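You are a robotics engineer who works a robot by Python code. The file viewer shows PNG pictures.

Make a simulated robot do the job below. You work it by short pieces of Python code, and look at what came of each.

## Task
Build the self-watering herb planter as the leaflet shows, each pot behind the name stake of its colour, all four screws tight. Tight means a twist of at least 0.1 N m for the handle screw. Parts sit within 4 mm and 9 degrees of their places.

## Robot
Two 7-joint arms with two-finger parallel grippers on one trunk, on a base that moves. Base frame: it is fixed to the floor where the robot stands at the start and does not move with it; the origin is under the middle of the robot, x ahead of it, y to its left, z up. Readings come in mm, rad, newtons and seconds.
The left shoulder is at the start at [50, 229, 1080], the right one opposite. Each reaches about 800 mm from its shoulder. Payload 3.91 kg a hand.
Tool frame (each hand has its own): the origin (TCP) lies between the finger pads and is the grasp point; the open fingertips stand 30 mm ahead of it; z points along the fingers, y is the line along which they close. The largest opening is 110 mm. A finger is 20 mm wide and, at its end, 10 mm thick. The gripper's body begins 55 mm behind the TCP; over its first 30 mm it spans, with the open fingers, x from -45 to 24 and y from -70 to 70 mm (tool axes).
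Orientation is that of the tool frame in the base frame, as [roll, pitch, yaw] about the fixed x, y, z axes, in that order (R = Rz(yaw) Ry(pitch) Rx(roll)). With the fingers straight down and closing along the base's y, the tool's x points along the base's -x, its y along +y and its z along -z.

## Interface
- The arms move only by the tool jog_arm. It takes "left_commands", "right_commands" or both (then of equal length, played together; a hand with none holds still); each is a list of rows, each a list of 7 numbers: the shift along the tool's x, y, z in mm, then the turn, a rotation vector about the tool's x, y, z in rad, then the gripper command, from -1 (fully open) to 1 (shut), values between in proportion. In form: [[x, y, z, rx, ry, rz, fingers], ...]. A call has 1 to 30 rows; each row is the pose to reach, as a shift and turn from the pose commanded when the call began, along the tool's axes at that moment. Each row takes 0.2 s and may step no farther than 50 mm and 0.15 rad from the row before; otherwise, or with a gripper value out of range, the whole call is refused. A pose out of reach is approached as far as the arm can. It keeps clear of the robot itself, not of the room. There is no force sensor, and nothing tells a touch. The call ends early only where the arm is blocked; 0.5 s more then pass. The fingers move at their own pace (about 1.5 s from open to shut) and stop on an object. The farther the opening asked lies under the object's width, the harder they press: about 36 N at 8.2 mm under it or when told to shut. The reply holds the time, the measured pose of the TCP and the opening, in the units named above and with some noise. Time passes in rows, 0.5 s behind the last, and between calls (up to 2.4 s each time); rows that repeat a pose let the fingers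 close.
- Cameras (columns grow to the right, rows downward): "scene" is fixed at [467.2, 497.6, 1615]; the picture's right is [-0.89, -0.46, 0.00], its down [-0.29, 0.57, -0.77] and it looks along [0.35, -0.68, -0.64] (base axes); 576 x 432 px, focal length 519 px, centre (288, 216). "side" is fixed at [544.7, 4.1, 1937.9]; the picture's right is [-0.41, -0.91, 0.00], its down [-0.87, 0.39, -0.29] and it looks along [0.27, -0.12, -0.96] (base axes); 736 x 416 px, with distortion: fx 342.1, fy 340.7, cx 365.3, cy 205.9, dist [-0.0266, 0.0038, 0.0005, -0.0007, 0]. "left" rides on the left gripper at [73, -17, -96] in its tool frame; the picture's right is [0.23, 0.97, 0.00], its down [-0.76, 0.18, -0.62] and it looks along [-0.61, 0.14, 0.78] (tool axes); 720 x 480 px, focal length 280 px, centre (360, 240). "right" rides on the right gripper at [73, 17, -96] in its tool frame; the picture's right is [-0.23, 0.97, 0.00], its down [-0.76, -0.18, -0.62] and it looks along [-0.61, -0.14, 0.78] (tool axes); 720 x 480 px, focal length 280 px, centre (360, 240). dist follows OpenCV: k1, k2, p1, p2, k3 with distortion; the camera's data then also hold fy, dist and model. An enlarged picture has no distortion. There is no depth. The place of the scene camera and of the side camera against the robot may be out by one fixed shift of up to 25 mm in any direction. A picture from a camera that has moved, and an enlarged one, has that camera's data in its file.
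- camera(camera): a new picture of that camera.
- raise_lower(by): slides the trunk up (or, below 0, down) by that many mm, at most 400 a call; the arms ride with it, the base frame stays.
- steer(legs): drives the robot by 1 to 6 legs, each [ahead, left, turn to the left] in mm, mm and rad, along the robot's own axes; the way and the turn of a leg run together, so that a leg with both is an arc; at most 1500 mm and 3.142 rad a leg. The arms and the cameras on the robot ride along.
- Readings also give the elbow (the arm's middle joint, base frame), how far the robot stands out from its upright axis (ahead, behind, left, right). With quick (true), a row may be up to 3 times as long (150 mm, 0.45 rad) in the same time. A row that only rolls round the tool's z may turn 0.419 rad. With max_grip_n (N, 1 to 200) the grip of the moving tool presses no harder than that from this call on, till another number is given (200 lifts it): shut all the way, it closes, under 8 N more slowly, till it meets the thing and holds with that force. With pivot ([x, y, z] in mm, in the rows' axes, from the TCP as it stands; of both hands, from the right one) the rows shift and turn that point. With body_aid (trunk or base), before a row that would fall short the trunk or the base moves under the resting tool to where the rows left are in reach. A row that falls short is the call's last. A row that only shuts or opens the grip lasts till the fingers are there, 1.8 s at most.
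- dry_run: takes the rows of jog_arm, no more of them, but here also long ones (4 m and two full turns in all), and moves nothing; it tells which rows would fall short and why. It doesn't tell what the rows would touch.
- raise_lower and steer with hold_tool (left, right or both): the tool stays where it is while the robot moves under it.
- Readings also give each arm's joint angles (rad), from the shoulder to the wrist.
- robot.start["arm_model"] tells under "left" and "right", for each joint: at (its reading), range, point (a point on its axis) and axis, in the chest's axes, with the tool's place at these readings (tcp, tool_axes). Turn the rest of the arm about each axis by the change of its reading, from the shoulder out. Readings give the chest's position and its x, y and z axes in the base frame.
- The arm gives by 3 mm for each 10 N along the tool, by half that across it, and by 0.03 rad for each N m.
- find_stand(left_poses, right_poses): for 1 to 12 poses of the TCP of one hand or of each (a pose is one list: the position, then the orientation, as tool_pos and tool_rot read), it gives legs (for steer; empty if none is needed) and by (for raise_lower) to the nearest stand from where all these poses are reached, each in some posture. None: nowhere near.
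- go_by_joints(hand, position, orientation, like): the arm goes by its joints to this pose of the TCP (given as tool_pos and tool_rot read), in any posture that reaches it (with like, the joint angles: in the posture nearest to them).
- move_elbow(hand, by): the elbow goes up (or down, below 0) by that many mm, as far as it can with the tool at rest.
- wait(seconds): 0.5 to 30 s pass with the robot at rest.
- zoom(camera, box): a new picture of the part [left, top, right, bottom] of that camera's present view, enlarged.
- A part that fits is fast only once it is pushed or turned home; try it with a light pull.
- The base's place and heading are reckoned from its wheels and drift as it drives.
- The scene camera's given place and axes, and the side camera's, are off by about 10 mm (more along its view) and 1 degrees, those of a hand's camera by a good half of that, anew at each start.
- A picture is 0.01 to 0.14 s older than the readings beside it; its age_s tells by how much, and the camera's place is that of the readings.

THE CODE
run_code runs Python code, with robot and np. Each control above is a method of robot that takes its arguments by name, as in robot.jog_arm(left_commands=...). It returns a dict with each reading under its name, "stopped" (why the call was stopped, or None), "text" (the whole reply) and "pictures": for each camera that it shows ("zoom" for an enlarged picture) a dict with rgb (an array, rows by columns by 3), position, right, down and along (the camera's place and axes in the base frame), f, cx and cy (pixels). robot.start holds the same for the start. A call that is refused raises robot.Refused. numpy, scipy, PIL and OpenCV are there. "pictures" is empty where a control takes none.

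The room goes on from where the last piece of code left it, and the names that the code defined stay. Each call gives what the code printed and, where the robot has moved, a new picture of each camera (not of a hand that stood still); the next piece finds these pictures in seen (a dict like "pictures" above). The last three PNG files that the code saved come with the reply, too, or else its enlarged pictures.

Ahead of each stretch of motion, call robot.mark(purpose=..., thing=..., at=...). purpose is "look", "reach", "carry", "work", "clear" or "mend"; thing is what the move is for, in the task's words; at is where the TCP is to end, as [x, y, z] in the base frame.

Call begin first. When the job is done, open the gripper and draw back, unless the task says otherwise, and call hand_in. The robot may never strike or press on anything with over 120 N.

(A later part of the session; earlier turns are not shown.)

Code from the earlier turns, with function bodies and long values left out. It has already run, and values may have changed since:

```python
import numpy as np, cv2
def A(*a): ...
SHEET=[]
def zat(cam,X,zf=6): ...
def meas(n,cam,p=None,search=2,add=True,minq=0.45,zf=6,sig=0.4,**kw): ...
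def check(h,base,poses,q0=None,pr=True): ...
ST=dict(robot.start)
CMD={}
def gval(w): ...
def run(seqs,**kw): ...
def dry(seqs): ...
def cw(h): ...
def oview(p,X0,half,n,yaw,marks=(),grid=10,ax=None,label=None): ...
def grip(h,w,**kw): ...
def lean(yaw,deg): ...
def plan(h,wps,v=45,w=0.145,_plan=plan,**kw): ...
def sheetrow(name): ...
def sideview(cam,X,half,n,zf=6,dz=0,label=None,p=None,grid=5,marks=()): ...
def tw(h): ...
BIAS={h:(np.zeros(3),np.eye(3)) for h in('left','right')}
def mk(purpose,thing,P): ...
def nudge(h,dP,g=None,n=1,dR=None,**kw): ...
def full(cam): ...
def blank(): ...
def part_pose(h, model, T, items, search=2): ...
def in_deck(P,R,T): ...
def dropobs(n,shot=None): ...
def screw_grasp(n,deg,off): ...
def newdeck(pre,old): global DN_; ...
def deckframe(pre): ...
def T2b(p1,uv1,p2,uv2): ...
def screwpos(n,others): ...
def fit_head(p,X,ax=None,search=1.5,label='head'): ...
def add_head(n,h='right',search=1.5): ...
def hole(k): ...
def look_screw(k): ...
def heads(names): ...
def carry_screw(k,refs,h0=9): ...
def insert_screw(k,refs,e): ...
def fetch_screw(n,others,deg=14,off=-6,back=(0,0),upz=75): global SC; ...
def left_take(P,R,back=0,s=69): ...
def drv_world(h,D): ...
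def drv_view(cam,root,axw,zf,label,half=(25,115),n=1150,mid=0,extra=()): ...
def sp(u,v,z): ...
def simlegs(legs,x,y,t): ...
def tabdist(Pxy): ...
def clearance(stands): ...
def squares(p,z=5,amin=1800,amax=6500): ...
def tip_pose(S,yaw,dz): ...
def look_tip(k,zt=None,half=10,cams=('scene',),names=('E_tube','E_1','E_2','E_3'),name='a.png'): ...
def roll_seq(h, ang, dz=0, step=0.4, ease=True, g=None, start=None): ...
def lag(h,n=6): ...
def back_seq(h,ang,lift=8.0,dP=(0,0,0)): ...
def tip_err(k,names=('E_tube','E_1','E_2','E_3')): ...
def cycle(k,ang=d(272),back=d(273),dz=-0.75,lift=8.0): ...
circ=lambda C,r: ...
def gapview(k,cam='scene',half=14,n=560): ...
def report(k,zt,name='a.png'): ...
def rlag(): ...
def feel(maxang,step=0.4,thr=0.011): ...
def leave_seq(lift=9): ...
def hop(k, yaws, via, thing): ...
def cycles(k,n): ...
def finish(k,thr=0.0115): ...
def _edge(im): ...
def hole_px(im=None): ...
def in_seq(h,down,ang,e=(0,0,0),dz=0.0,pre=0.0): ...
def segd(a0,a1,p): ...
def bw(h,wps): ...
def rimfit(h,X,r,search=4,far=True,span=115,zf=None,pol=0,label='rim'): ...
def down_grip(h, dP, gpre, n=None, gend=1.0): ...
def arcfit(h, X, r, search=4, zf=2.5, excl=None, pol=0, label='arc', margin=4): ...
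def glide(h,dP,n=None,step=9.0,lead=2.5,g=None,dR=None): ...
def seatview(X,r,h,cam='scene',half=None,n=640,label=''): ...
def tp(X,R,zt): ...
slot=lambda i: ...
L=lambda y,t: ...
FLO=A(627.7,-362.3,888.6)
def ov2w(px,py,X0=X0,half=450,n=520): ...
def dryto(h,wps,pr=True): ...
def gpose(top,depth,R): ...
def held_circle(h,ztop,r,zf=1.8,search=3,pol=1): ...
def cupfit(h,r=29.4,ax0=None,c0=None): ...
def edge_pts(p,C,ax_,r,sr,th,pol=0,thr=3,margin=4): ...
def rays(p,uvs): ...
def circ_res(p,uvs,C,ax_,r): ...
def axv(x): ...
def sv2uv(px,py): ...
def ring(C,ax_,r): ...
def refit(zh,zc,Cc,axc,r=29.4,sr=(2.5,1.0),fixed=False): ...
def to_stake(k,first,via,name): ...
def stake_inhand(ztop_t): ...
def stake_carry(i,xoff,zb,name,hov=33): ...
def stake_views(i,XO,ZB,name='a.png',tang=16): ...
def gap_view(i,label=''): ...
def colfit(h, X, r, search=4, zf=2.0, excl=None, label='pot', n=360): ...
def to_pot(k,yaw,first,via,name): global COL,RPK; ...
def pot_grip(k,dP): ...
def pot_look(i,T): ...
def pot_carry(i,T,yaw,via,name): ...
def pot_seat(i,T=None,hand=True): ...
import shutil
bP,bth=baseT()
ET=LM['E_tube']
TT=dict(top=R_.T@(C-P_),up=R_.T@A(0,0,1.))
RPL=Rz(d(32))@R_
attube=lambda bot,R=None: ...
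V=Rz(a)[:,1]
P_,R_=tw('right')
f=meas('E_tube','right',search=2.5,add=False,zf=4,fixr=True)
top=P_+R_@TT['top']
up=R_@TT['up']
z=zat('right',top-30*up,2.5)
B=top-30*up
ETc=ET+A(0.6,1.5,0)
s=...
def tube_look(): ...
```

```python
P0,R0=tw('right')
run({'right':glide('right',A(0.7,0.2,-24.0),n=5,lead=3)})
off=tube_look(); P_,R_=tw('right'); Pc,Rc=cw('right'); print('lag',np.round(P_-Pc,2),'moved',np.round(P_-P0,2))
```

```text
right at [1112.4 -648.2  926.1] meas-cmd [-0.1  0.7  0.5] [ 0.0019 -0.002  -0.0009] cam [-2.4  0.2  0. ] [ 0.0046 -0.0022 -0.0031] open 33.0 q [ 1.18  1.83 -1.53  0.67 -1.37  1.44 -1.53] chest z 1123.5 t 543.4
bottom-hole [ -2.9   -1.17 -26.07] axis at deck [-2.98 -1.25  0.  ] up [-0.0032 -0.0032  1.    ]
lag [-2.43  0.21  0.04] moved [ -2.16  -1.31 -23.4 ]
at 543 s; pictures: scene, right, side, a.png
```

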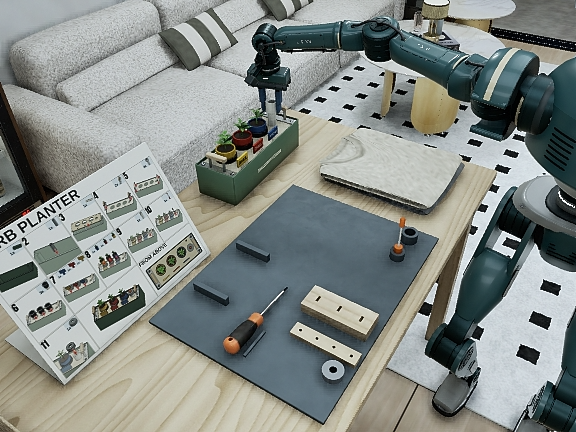

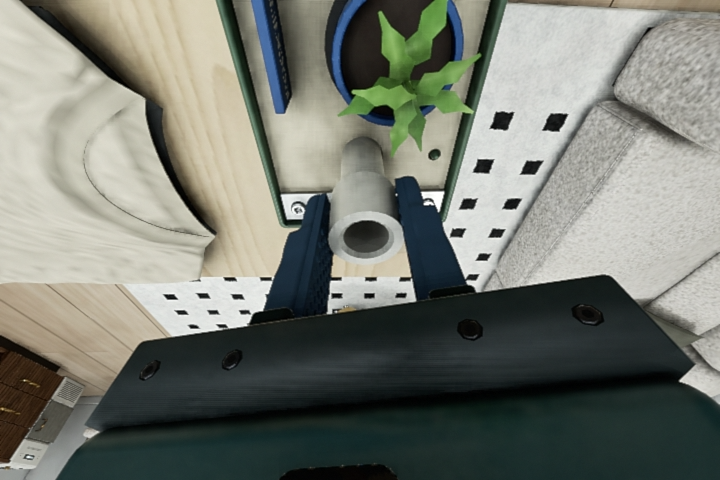

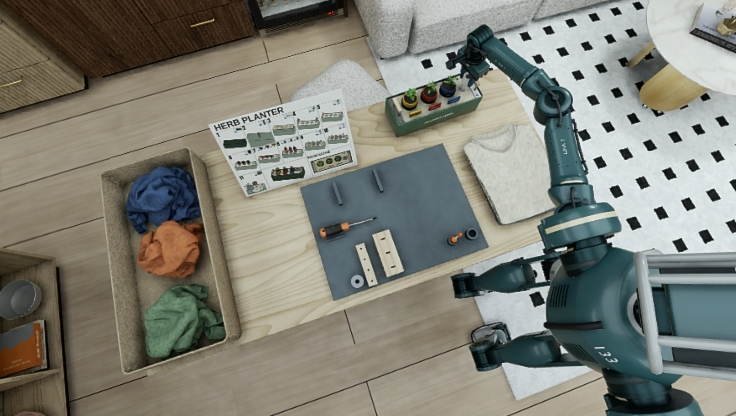

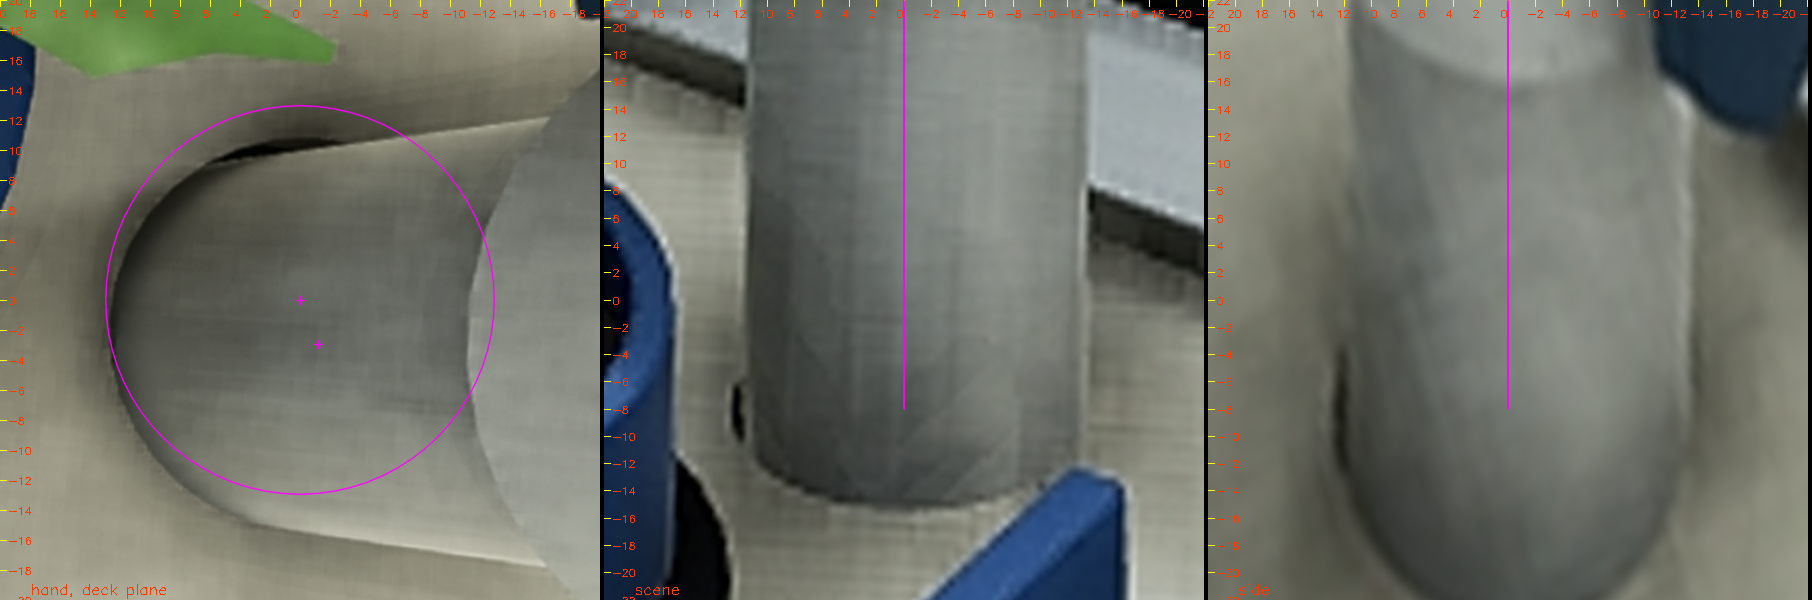

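```python
P0,R0=tw('right')
run({'right':glide('right',A(0.8,0.3,-43.0),n=7,lead=3)})
off=tube_look(); P_,R_=tw('right'); Pc,Rc=cw('right'); print('lag',np.round(P_-Pc,2),'moved',np.round(P_-P0,2))
```

```text
right at [1113.9 -647.6  883.5] meas-cmd [0.6 1.  0.9] [ 0.0019 -0.002  -0.0009] cam [-0.1  1.   1.7] [ 0.0044 -0.0037 -0.0014] open 33.0 q [ 1.23  1.77 -1.77  0.63 -1.22  1.32 -1.56] chest z 1123.5 t 545.2
bottom-hole [  0.43  -0.1  -67.45] axis at deck [ 0.12 -0.3   0.  ] up [-0.0047 -0.003   1.    ]
lag [-0.07  1.01  1.66] moved [  3.17   1.1  -41.38]
at 545 s; pictures: scene, right, side, a.png
```

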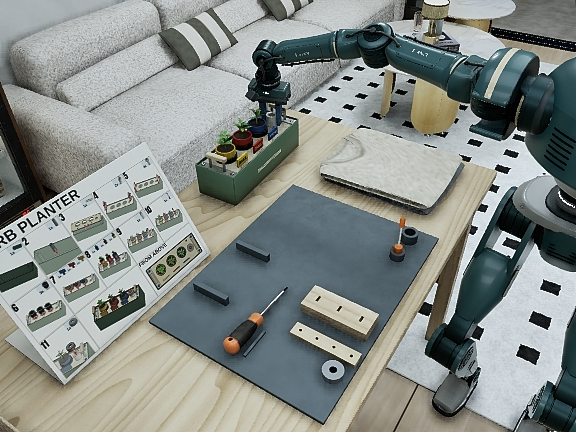

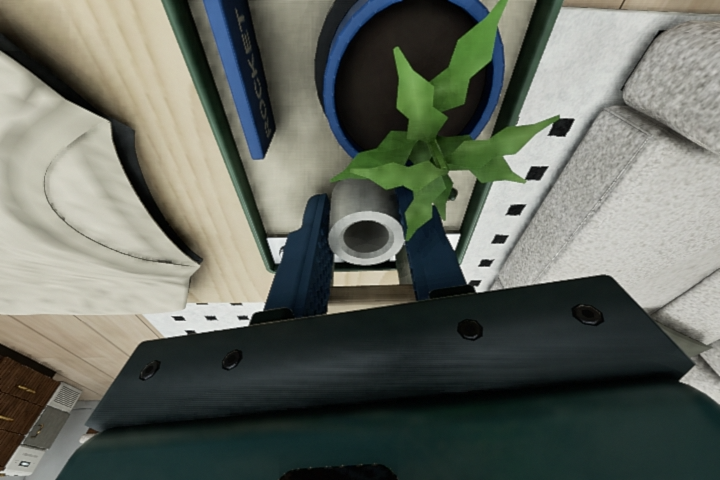

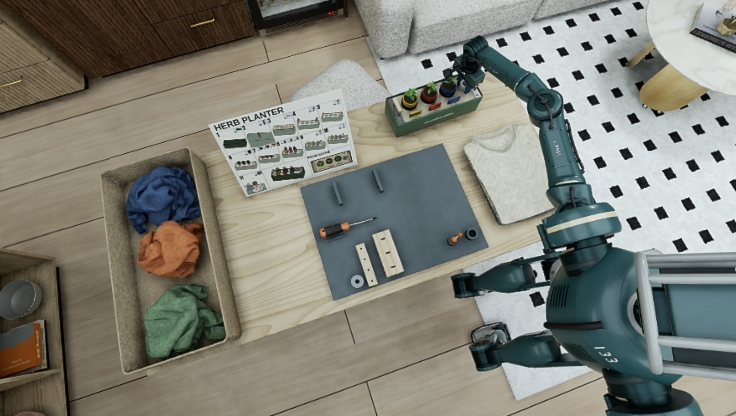

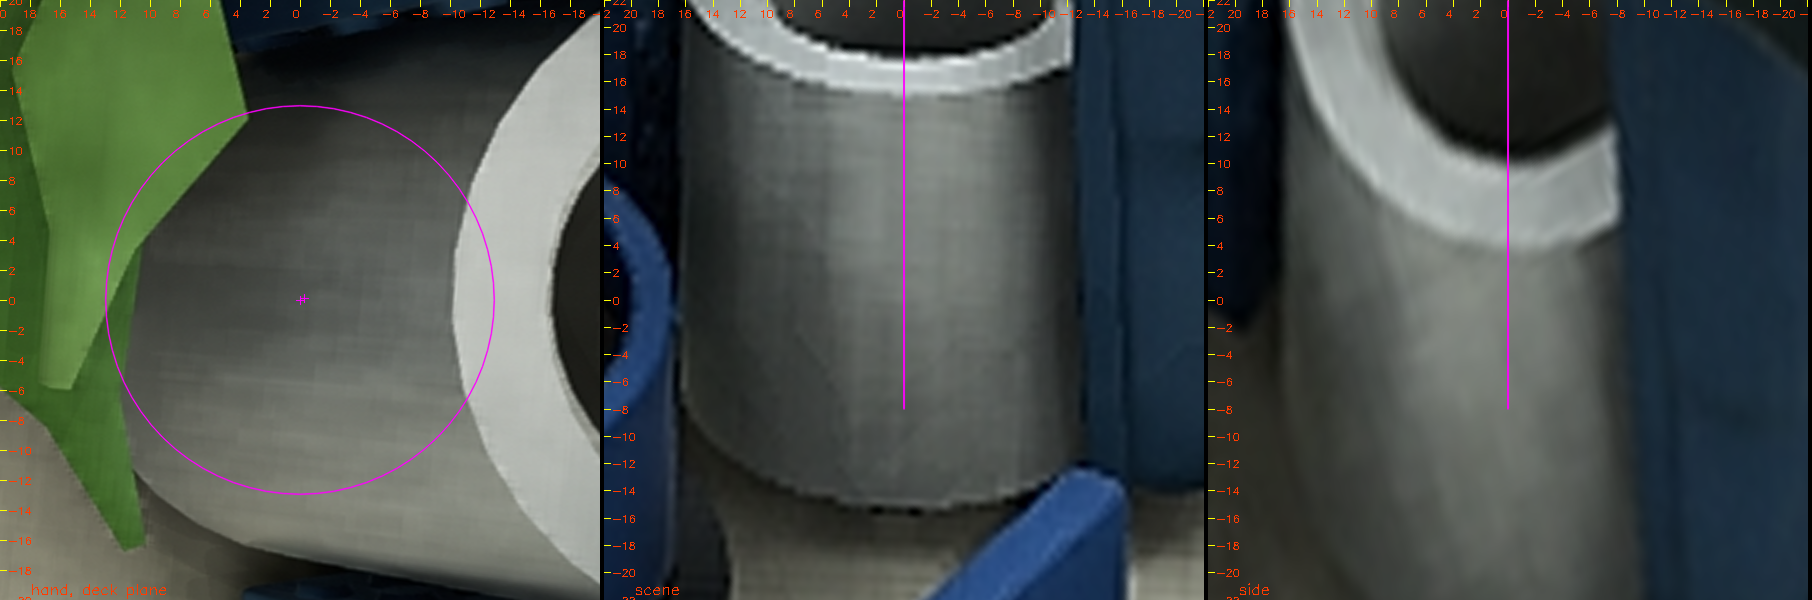

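```python
P0,R0=tw('right'); z0=ST['right_tool_pos'][2]
mk('work','gauge tube',P0-A(0,0,2.5))
run({'right':glide('right',A(0,0,-8.0),n=3)})
off=tube_look(); P_,R_=tw('right'); Pc,Rc=cw('right'); print('lag',np.round(P_-Pc,2),'moved',np.round(P_-P0,2),ST['right_tool_pos'][2]-z0)
```

```text
right at [1113.6 -648.3  881. ] meas-cmd [0.3 0.3 6.4] [ 0.0026  0.0001 -0.0031] cam [0.5 1.2 6.4] [ 0.0019 -0.0004 -0.0019] open 33.0 q [ 1.23  1.76 -1.8   0.6  -1.18  1.31 -1.57] chest z 1125.8 t 546.0
bottom-hole [  0.67  -0.15 -70.73] axis at deck [ 0.58 -0.19  0.  ] up [-0.0014 -0.0005  1.    ]
lag [0.51 1.21 6.38] moved [ 0.58  0.2  -3.29] -2.5
at 546 s; pictures: scene, side, a.png
```

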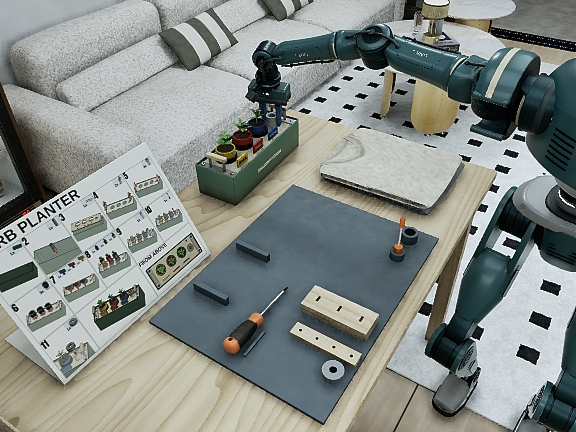

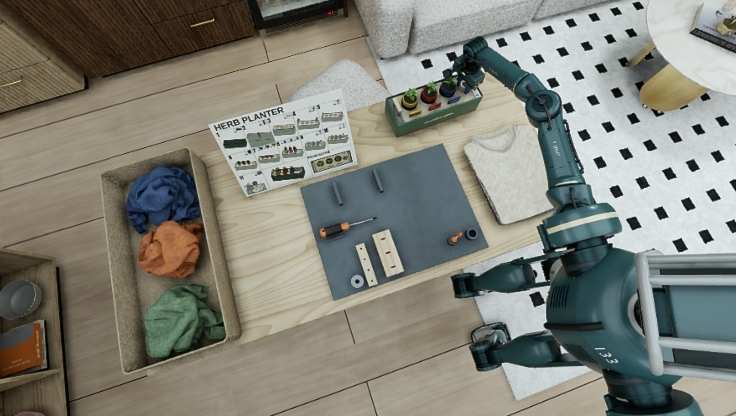

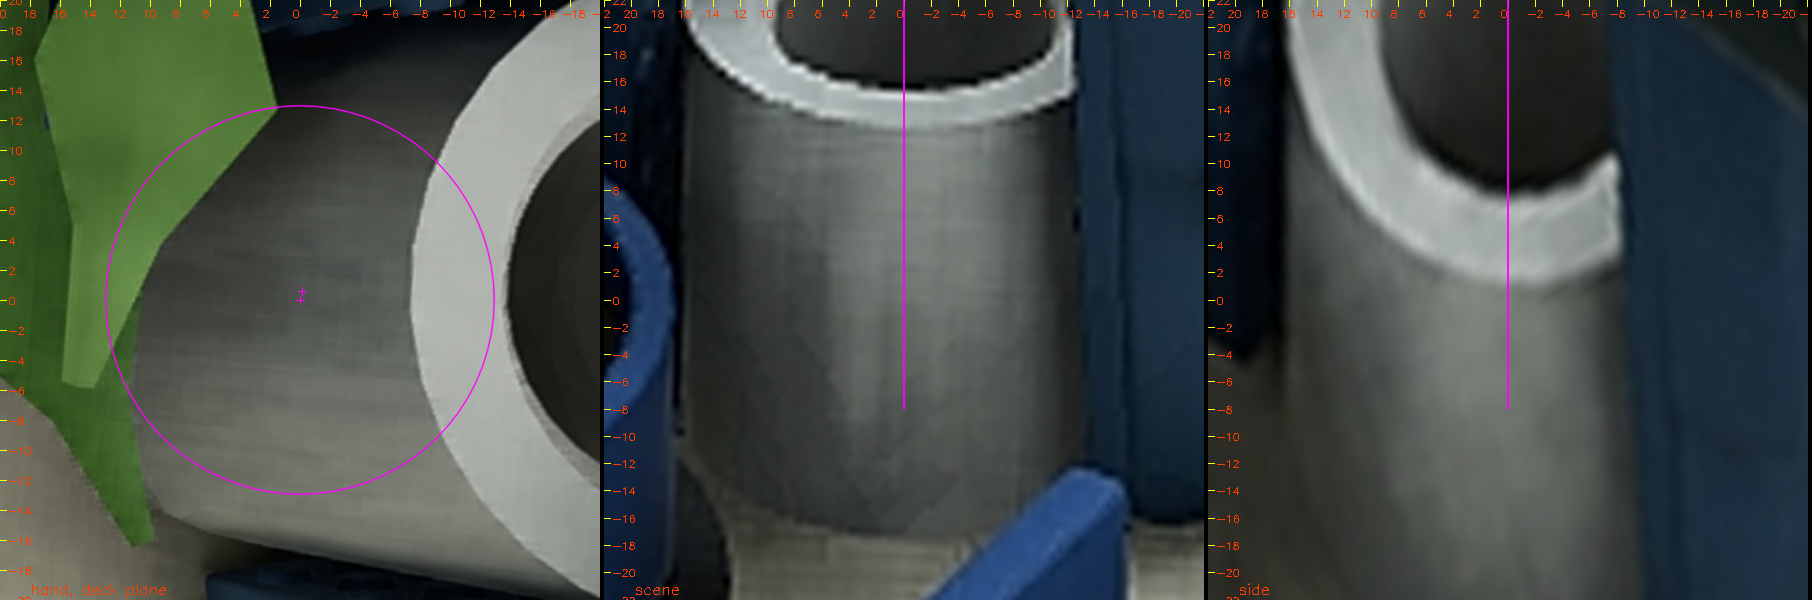

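```python
P0,R0=tw('right')
RF=lean(288,-12); Pg=gpose(FLO,17,RF)
q0=np.array(ST['right_joint angles'])
check('right',(bP[0],bP[1],bth,1124),[('mid',A(850,-520,975),RF),('flo+45',Pg+A(0,0,45),RF),('flo',Pg,RF),('mid',A(850,-520,1000),RF),('hov',gpose(ET+A(0,0,30+12+119.6),17,RF),RF),('seat',gpose(ET+A(0,0,52),17,RF),RF)],q0)
mk('clear','gauge tube',P0+A(0,0,60))
s=nudge('right',A(0,0,5.5),n=1); s+=[(s[-1][0],s[-1][1],gval(45))]
run({'right':s})
Pc,Rc=cw('right'); BIAS['right']=(A(-0.8,-0.5,0.5),np.eye(3))
wps=[(Pc+A(0,0,40),Rc,gval(45)),(Pc+A(-25,0,78),Rc)]+bw('right',[(A(850,-510,970),RF,gval(36)),(Pg+A(22,-10,52),RF),(Pg+A(0,0,29),RF)])
s=plan('right',wps,vend=(15,10),blend=22)
print(len(s),[np.round(x[0]-CMD['right'][0],1).tolist() for x in s[:5]],[np.round(x[0]-s[-1][0],1).tolist() for x in s[-5:]])
if dry({'right':s}):
    mk('reach','float',Pg); run({'right':s})
    full('right'); P_,R_=tw('right'); SHEET.clear()
    z=zat('right',FLO,4); oview(z,FLO,16,500,0,grid=2,marks=[FLO,circ(FLO,3.4),circ(FLO-A(0,0,0),6.2)],label='top plane')
    X=FLO-A(0,0,5.5); oview(z,X,16,500,0,grid=2,marks=[X,circ(X,6.2)],label='shoulder plane')
    sideview('scene',FLO,(25,20),500,label='scene',grid=2,marks=[np.array([FLO,FLO-A(0,0,25)])])
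    sheetrow('a.png'); print('move',np.round(gpose(FLO,17,R_)-P_,2))
```

```text
mid        err   0.0 margin 0.30 [ 1.18  2.26 -1.27  2.14 -1.49  1.6  -0.61] elbow [ 730. -761. 1200.]
flo+45     err   0.0 margin 0.07 [ 1.65  1.38 -1.63  2.44 -1.43  1.75  0.56] elbow [ 828. -529. 1130.]
flo        err   0.0 margin 0.08 [ 1.74  1.36 -1.91  2.43 -1.57  1.61  0.55] elbow [ 828. -525. 1131.]
mid        err   0.0 margin 0.28 [ 1.11  2.29 -1.17  2.13 -1.42  1.62 -0.63] elbow [ 725. -760. 1215.]
hov        err   0.0 margin 0.43 [ 0.71  1.89 -1.    0.65 -1.42  1.58 -1.68] elbow [ 803. -651. 1192.]
seat       err   0.0 margin 0.68 [ 0.95  1.82 -1.5   0.72 -1.27  1.33 -1.62] elbow [ 808. -652. 1158.]
right at [1114.  -648.5  881.1] meas-cmd [0.7 0.1 1. ] [0.0012 0.0019 0.0076] cam [0.1 0.3 0.4] [0.0017 0.0005 0.0061] open 44.9 q [ 1.23  1.76 -1.78  0.62 -1.2   1.31 -1.57] chest z 1124.9 t 547.1
18 [[-0.0, 0.0, 14.9], [-4.1, 0.0, 43.9], [-29.3, 3.8, 75.4], [-66.2, 24.7, 80.0], [-103.0, 46.6, 81.7]] [[59.9, -37.5, 26.2], [30.0, -16.1, 23.4], [13.0, -6.0, 13.6], [6.0, -2.8, 6.3], [0.0, 0.0, 0.0]]
dry: every row is in reach
right at [ 627.5 -355.7  929.7] meas-cmd [0.9 0.1 0.2] [-0.0019 -0.0022  0.0011] cam [-0.9 -0.1  0.8] [ 0.0002 -0.0028  0.0015] open 35.9 q [ 1.08  1.32 -1.07  2.44 -1.52  1.85  0.58] chest z 1121.9 t 551.1
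move [ -0.03  -0.42 -29.34]
at 551 s; pictures: scene, right, side, a.png
```

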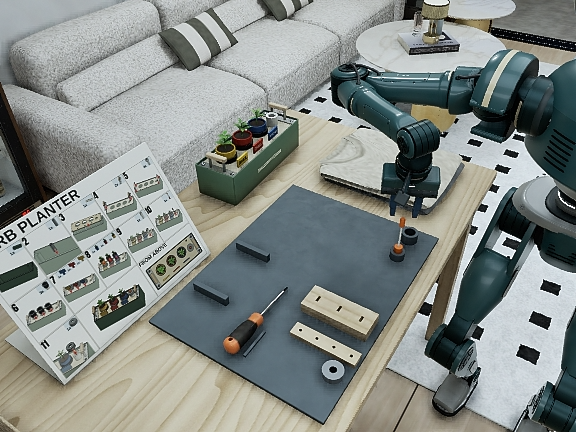

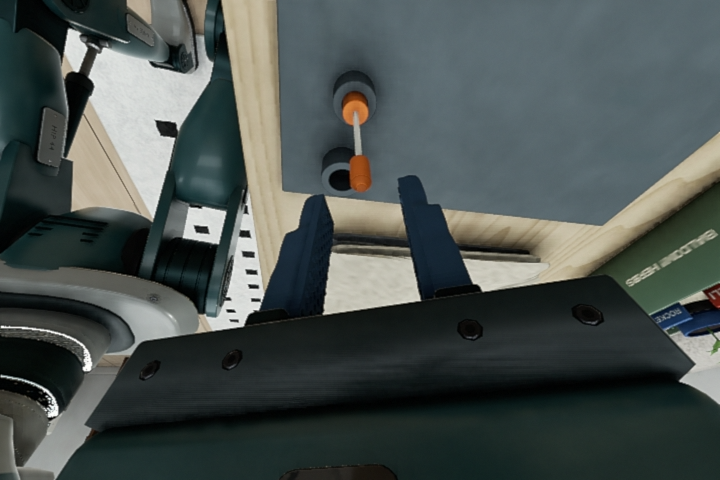

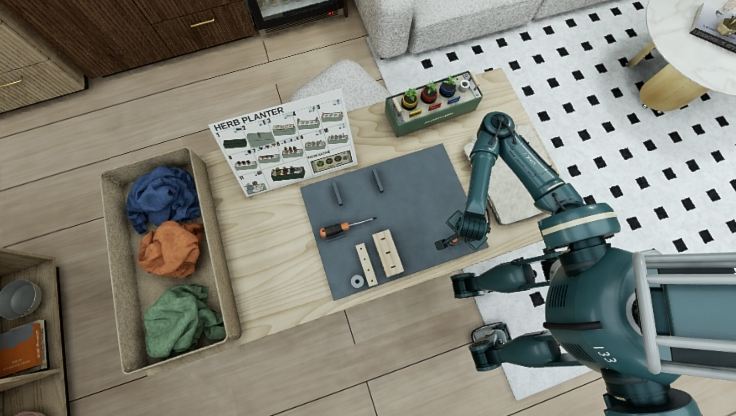

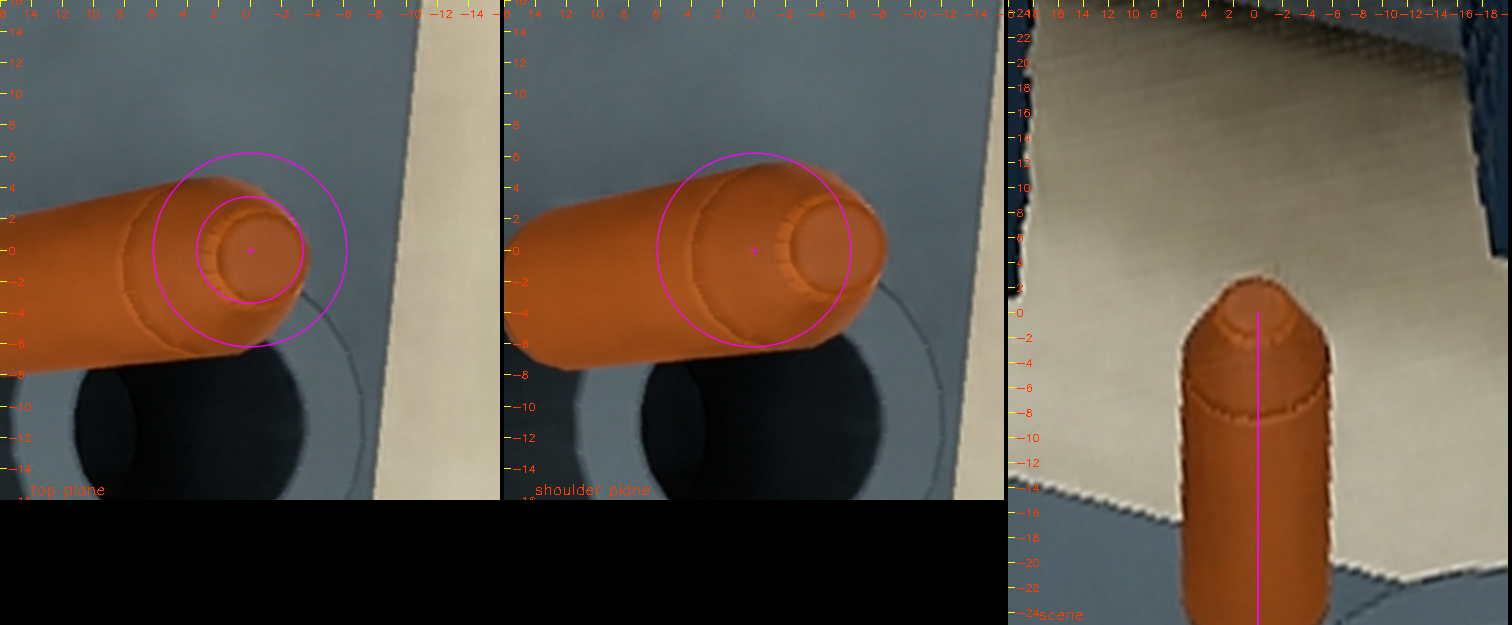

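```python
FLc=FLO+A(-0.3,-0.7,0); dP=gpose(FLc,17,R_)-P_
run({'right':down_grip('right',dP,22)},max_grip_n=20)
full('right'); P_,R_=tw('right'); SHEET.clear()
TF=dict(top=R_.T@(FLc-P_),up=R_.T@A(0,0,1.)); print(TF)
z=zat('right',FLc,3); oview(z,FLc,16,500,0,grid=2,marks=[FLc,circ(FLc,3.0)],label='top plane')
X=FLc-A(0,0,119.6-37); z=zat('right',X,4); oview(z,X,16,500,0,grid=2,marks=[X,circ(X,9.3)],label='body top')
sideview('scene',FLc-A(0,0,50),(70,25),900,label='scene',grid=5,marks=[np.array([FLc,FLc-A(0,0,119.6)])])
SHEET[-1]=cv2.resize(SHEET[-1],None,fx=0.36,fy=0.36,interpolation=cv2.INTER_AREA)
sheetrow('a.png')
```

```text
right at [ 624.9 -357.   897.9] meas-cmd [-1.3  0.  -2.2] [-0.0003 -0.0007  0.0019] cam [-1.2  0.5 -1.2] [-0.0006 -0.0041  0.0028] open 10.7 q [ 1.    1.32 -1.12  2.44 -1.63  1.78  0.57] chest z 1121.9 t 553.2
{'top': array([-4.5974,  0.1899, 11.489 ]), 'up': array([-0.2097,  0.0037, -0.9778])}
at 553 s; pictures: scene, right, side, a.png
```

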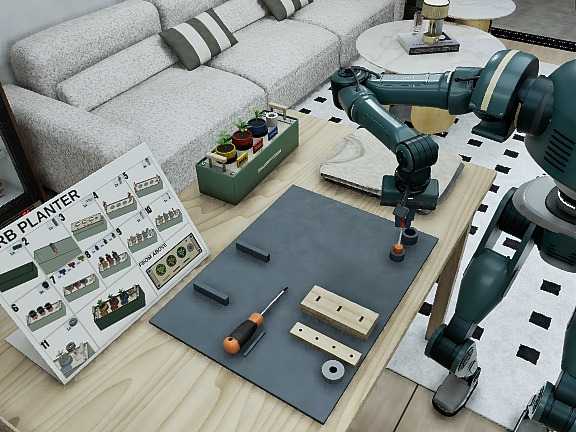

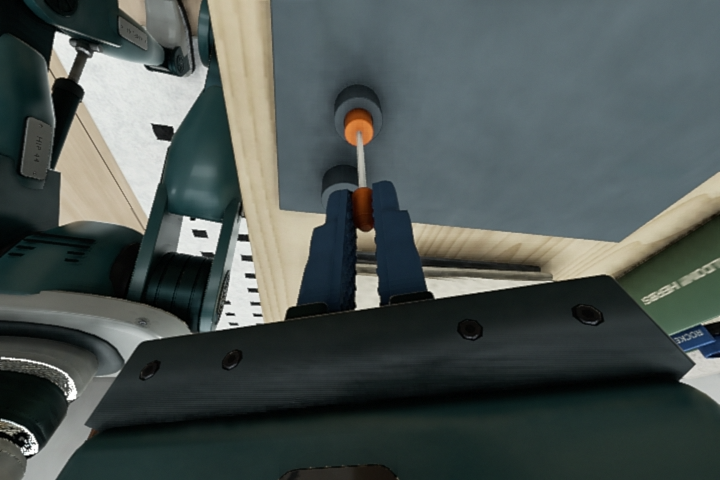

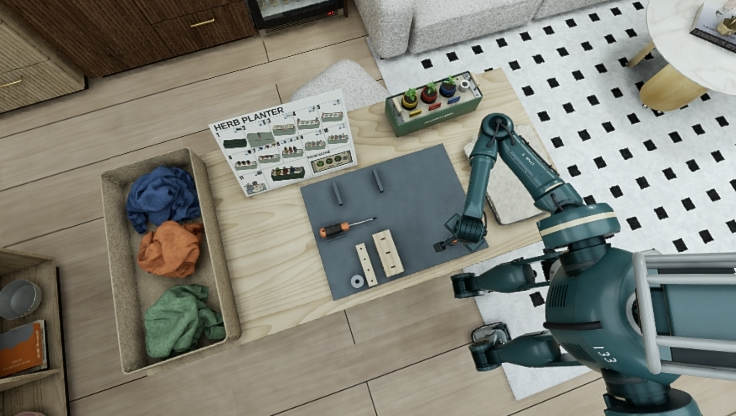

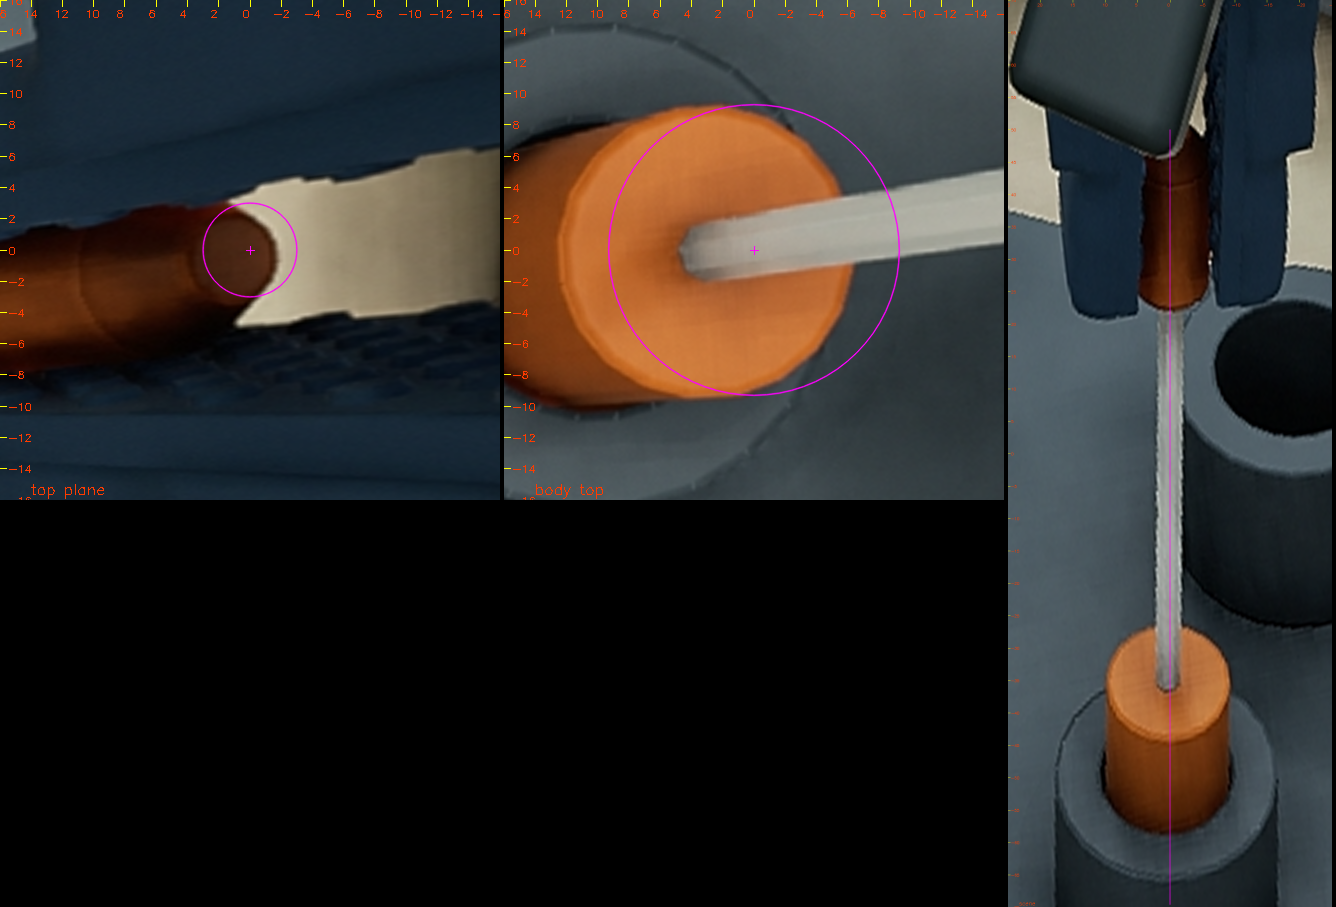

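```python
TF['top']=R_.T@(FLc+A(-0.3,1.3,0)-P_); TF['top'][1]=0; RFL=R_.copy()
TTOP=ET+A(-0.2,0,30); LF=119.6
atflo=lambda bot: bot+A(0,0,LF)-RFL@TF['top']
Pc,Rc=cw('right'); BIAS['right']=(A(-0.2,0.8,0.5),R_@Rc.T)
wps=[(Pc+A(0,0,16),Rc),(Pc+A(0,0,42),Rc)]+bw('right',[(A(720,-415,975),RFL),(atflo(TTOP-90*V+A(0,0,20)),RFL),(atflo(TTOP-8*V+A(0,0,17)),RFL),(atflo(TTOP+A(0,0,5)),RFL)])
s=plan('right',wps,v=42,vend=(9,6),blend=10)
print(len(s),[np.round(x[0]-CMD['right'][0],1).tolist() for x in s[:5]],[np.round(x[0]-s[-1][0],1).tolist() for x in s[-6:]])
def flo_look():
    SHEET.clear(); full('right'); P_,R_=tw('right'); top=P_+R_@TF['top']; up=R_@TF['up']; bot=top-LF*up
    print('bottom-mouth',np.round(bot-TTOP,2),'up',np.round(up,4),'top over mouth',round(top[2]-TTOP[2],1))
    z=zat('right',TTOP,4); oview(z,TTOP,22,560,0,grid=2,marks=[TTOP,circ(TTOP,16.9),A(bot[0],bot[1],TTOP[2])],label='hand, mouth plane')
    sideview('scene',TTOP+A(0,0,14),(34,22),400,label='scene',grid=2,marks=[np.array([TTOP,TTOP+A(0,0,45)])])
    sideview('side',TTOP+A(0,0,14),(34,22),400,label='side',grid=2,marks=[np.array([TTOP,TTOP+A(0,0,45)])])
    sheetrow('a.png'); return bot-TTOP
if dry({'right':s}):
    mk('carry','float',atflo(TTOP-A(0,0,97))); run({'right':s}); off=flo_look()
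```

```text
19 [[-0.0, 0.0, 14.9], [4.3, -2.7, 42.8], [36.3, -23.0, 54.6], [68.8, -43.7, 65.8], [101.1, -65.1, 75.8]] [[-98.6, 11.9, 13.4], [-60.3, 3.5, 13.9], [-26.5, 1.6, 12.7], [-7.7, 0.5, 10.1], [-3.2, 0.2, 4.8], [0.0, 0.0, 0.0]]
dry: every row is in reach
right at [1111.9 -648.  1013.3] meas-cmd [-0.4 -1.2 -0.7] [-0.0016 -0.0032  0.0013] cam [-1.5 -0.9  0.9] [-0.0008 -0.0009  0.0014] open 10.7 q [ 1.01  1.88 -1.1   0.74 -1.62  1.63 -1.63] chest z 1125.6 t 557.4
bottom-mouth [-1.77 -1.71  5.4 ] up [0.0032 0.0002 1.    ] top over mouth 125.0
at 557 s; pictures: scene, right, side, a.png
```

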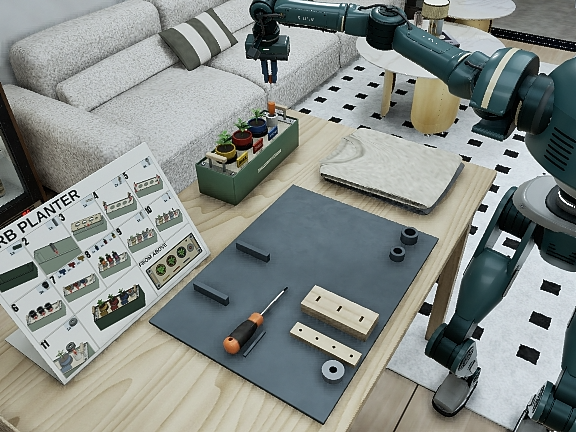

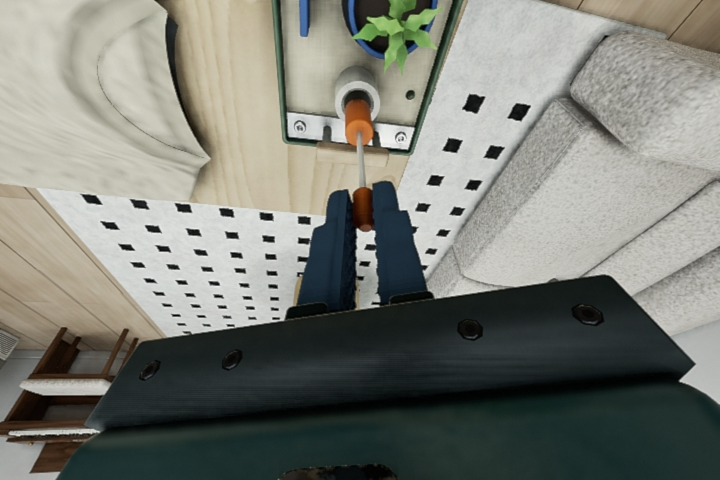

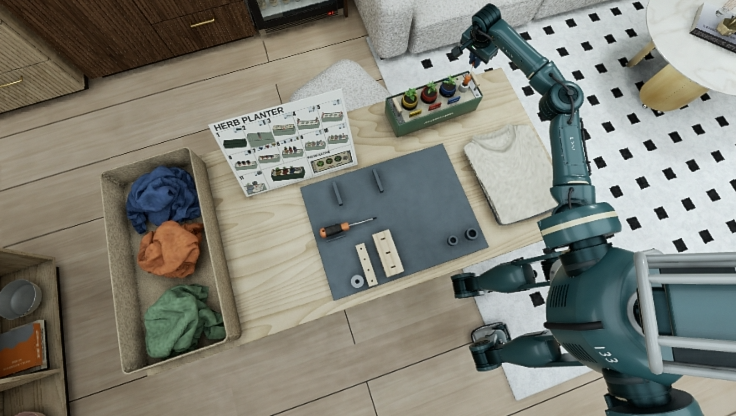

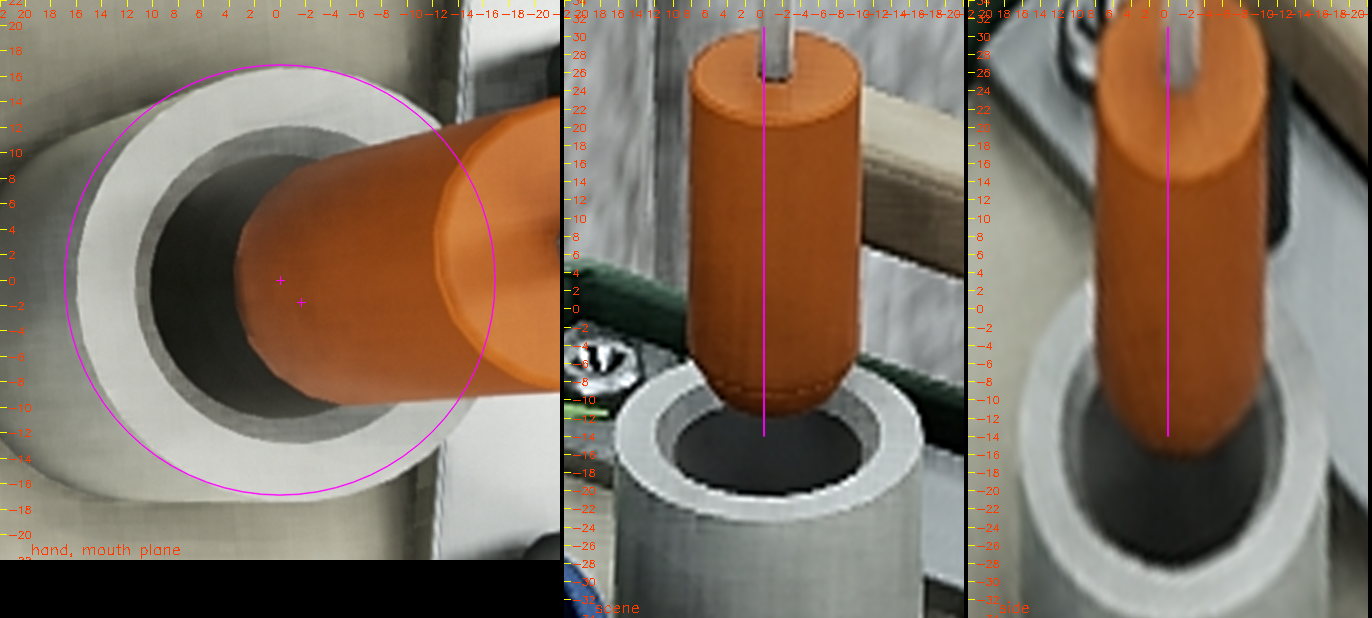

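```python
P0,R0=tw('right')
run({'right':glide('right',A(0.9,0.4,-96.0),n=12,lead=6)})
off=flo_look(); P_,R_=tw('right'); Pc,Rc=cw('right'); print('lag',np.round(P_-Pc,2),'moved',np.round(P_-P0,2))
```

```text
right at [1114.2 -645.1  917.5] meas-cmd [ 1.   1.3 -0.5] [-0.0035 -0.0038  0.0013] cam [ 0.3  2.  -0.9] [-0.0022 -0.0029  0.0017] open 10.7 q [ 1.18  1.84 -1.55  0.77 -1.45  1.39 -1.58] chest z 1124.0 t 560.1
bottom-mouth [  1.26   1.45 -92.35] up [0.0011 0.0015 1.    ] top over mouth 27.3
lag [ 0.32  2.05 -0.85] moved [  2.76   3.33 -97.75]
at 560 s; pictures: scene, right, side, a.png
```

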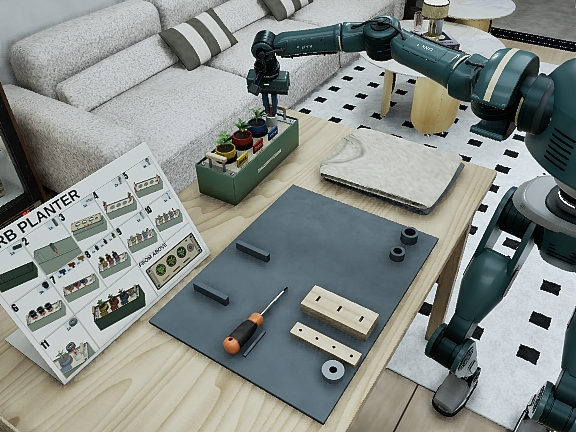

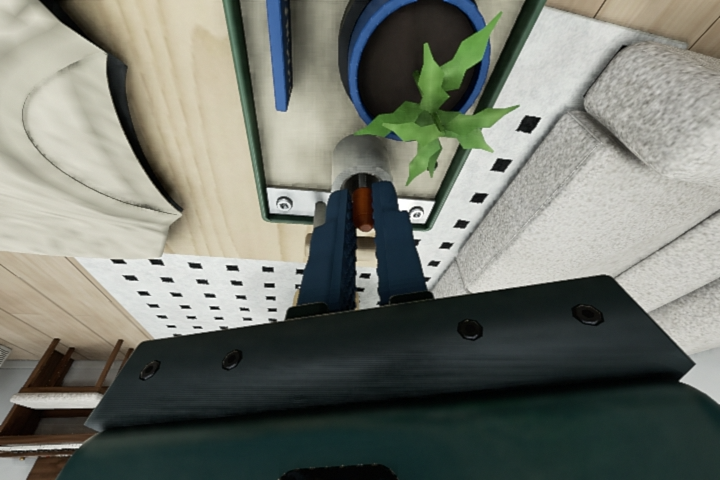

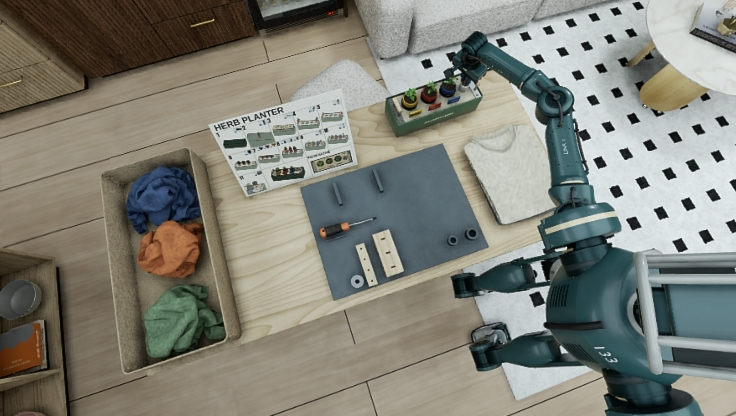

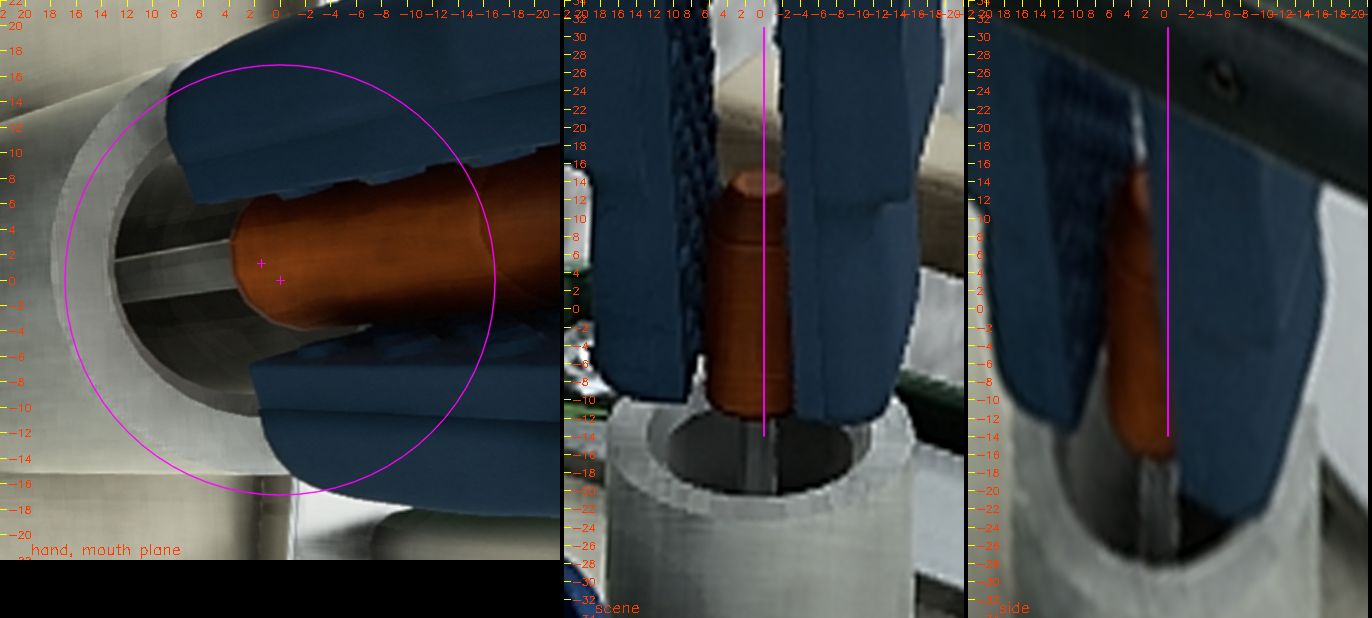

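```python
P0,R0=tw('right')
run({'right':glide('right',A(-0.8,-1.0,-4.8),n=2,lead=2)})
off=flo_look(); P_,R_=tw('right'); Pc,Rc=cw('right'); print('lag',np.round(P_-Pc,2),'moved',np.round(P_-P0,2))
shutil.copy('a.png','b.png')
mk('clear','float',P_+A(0,0,50))
grip('right',24)
off=flo_look()
```

```text
right at [1112.8 -646.1  915. ] meas-cmd [0.4 1.3 1.8] [ 0.0009 -0.0044 -0.0003] cam [-0.1  0.4  1. ] [-0.002  -0.0036 -0.0009] open 10.7 q [ 1.18  1.84 -1.57  0.78 -1.44  1.37 -1.58] chest z 1124.1 t 560.7
bottom-mouth [  0.16  -1.16 -95.25] up [0.0005 0.0014 1.    ] top over mouth 24.3
lag [-0.05  0.42  1.04] moved [-1.17 -2.62 -2.91]
right at [1112.3 -646.   913. ] meas-cmd [-0.1  1.4 -0.2] [-0.001  -0.005  -0.0003] cam [-0.4  1.6  1.4] [-0.0022 -0.0056 -0.0002] open 23.8 q [ 1.18  1.84 -1.57  0.78 -1.44  1.37 -1.57] chest z 1124.0 t 561.3
bottom-mouth [  0.05   0.01 -94.91] up [-0.0016  0.0015  1.    ] top over mouth 24.7
at 561 s; pictures: scene, right, side, b.png, a.png
```

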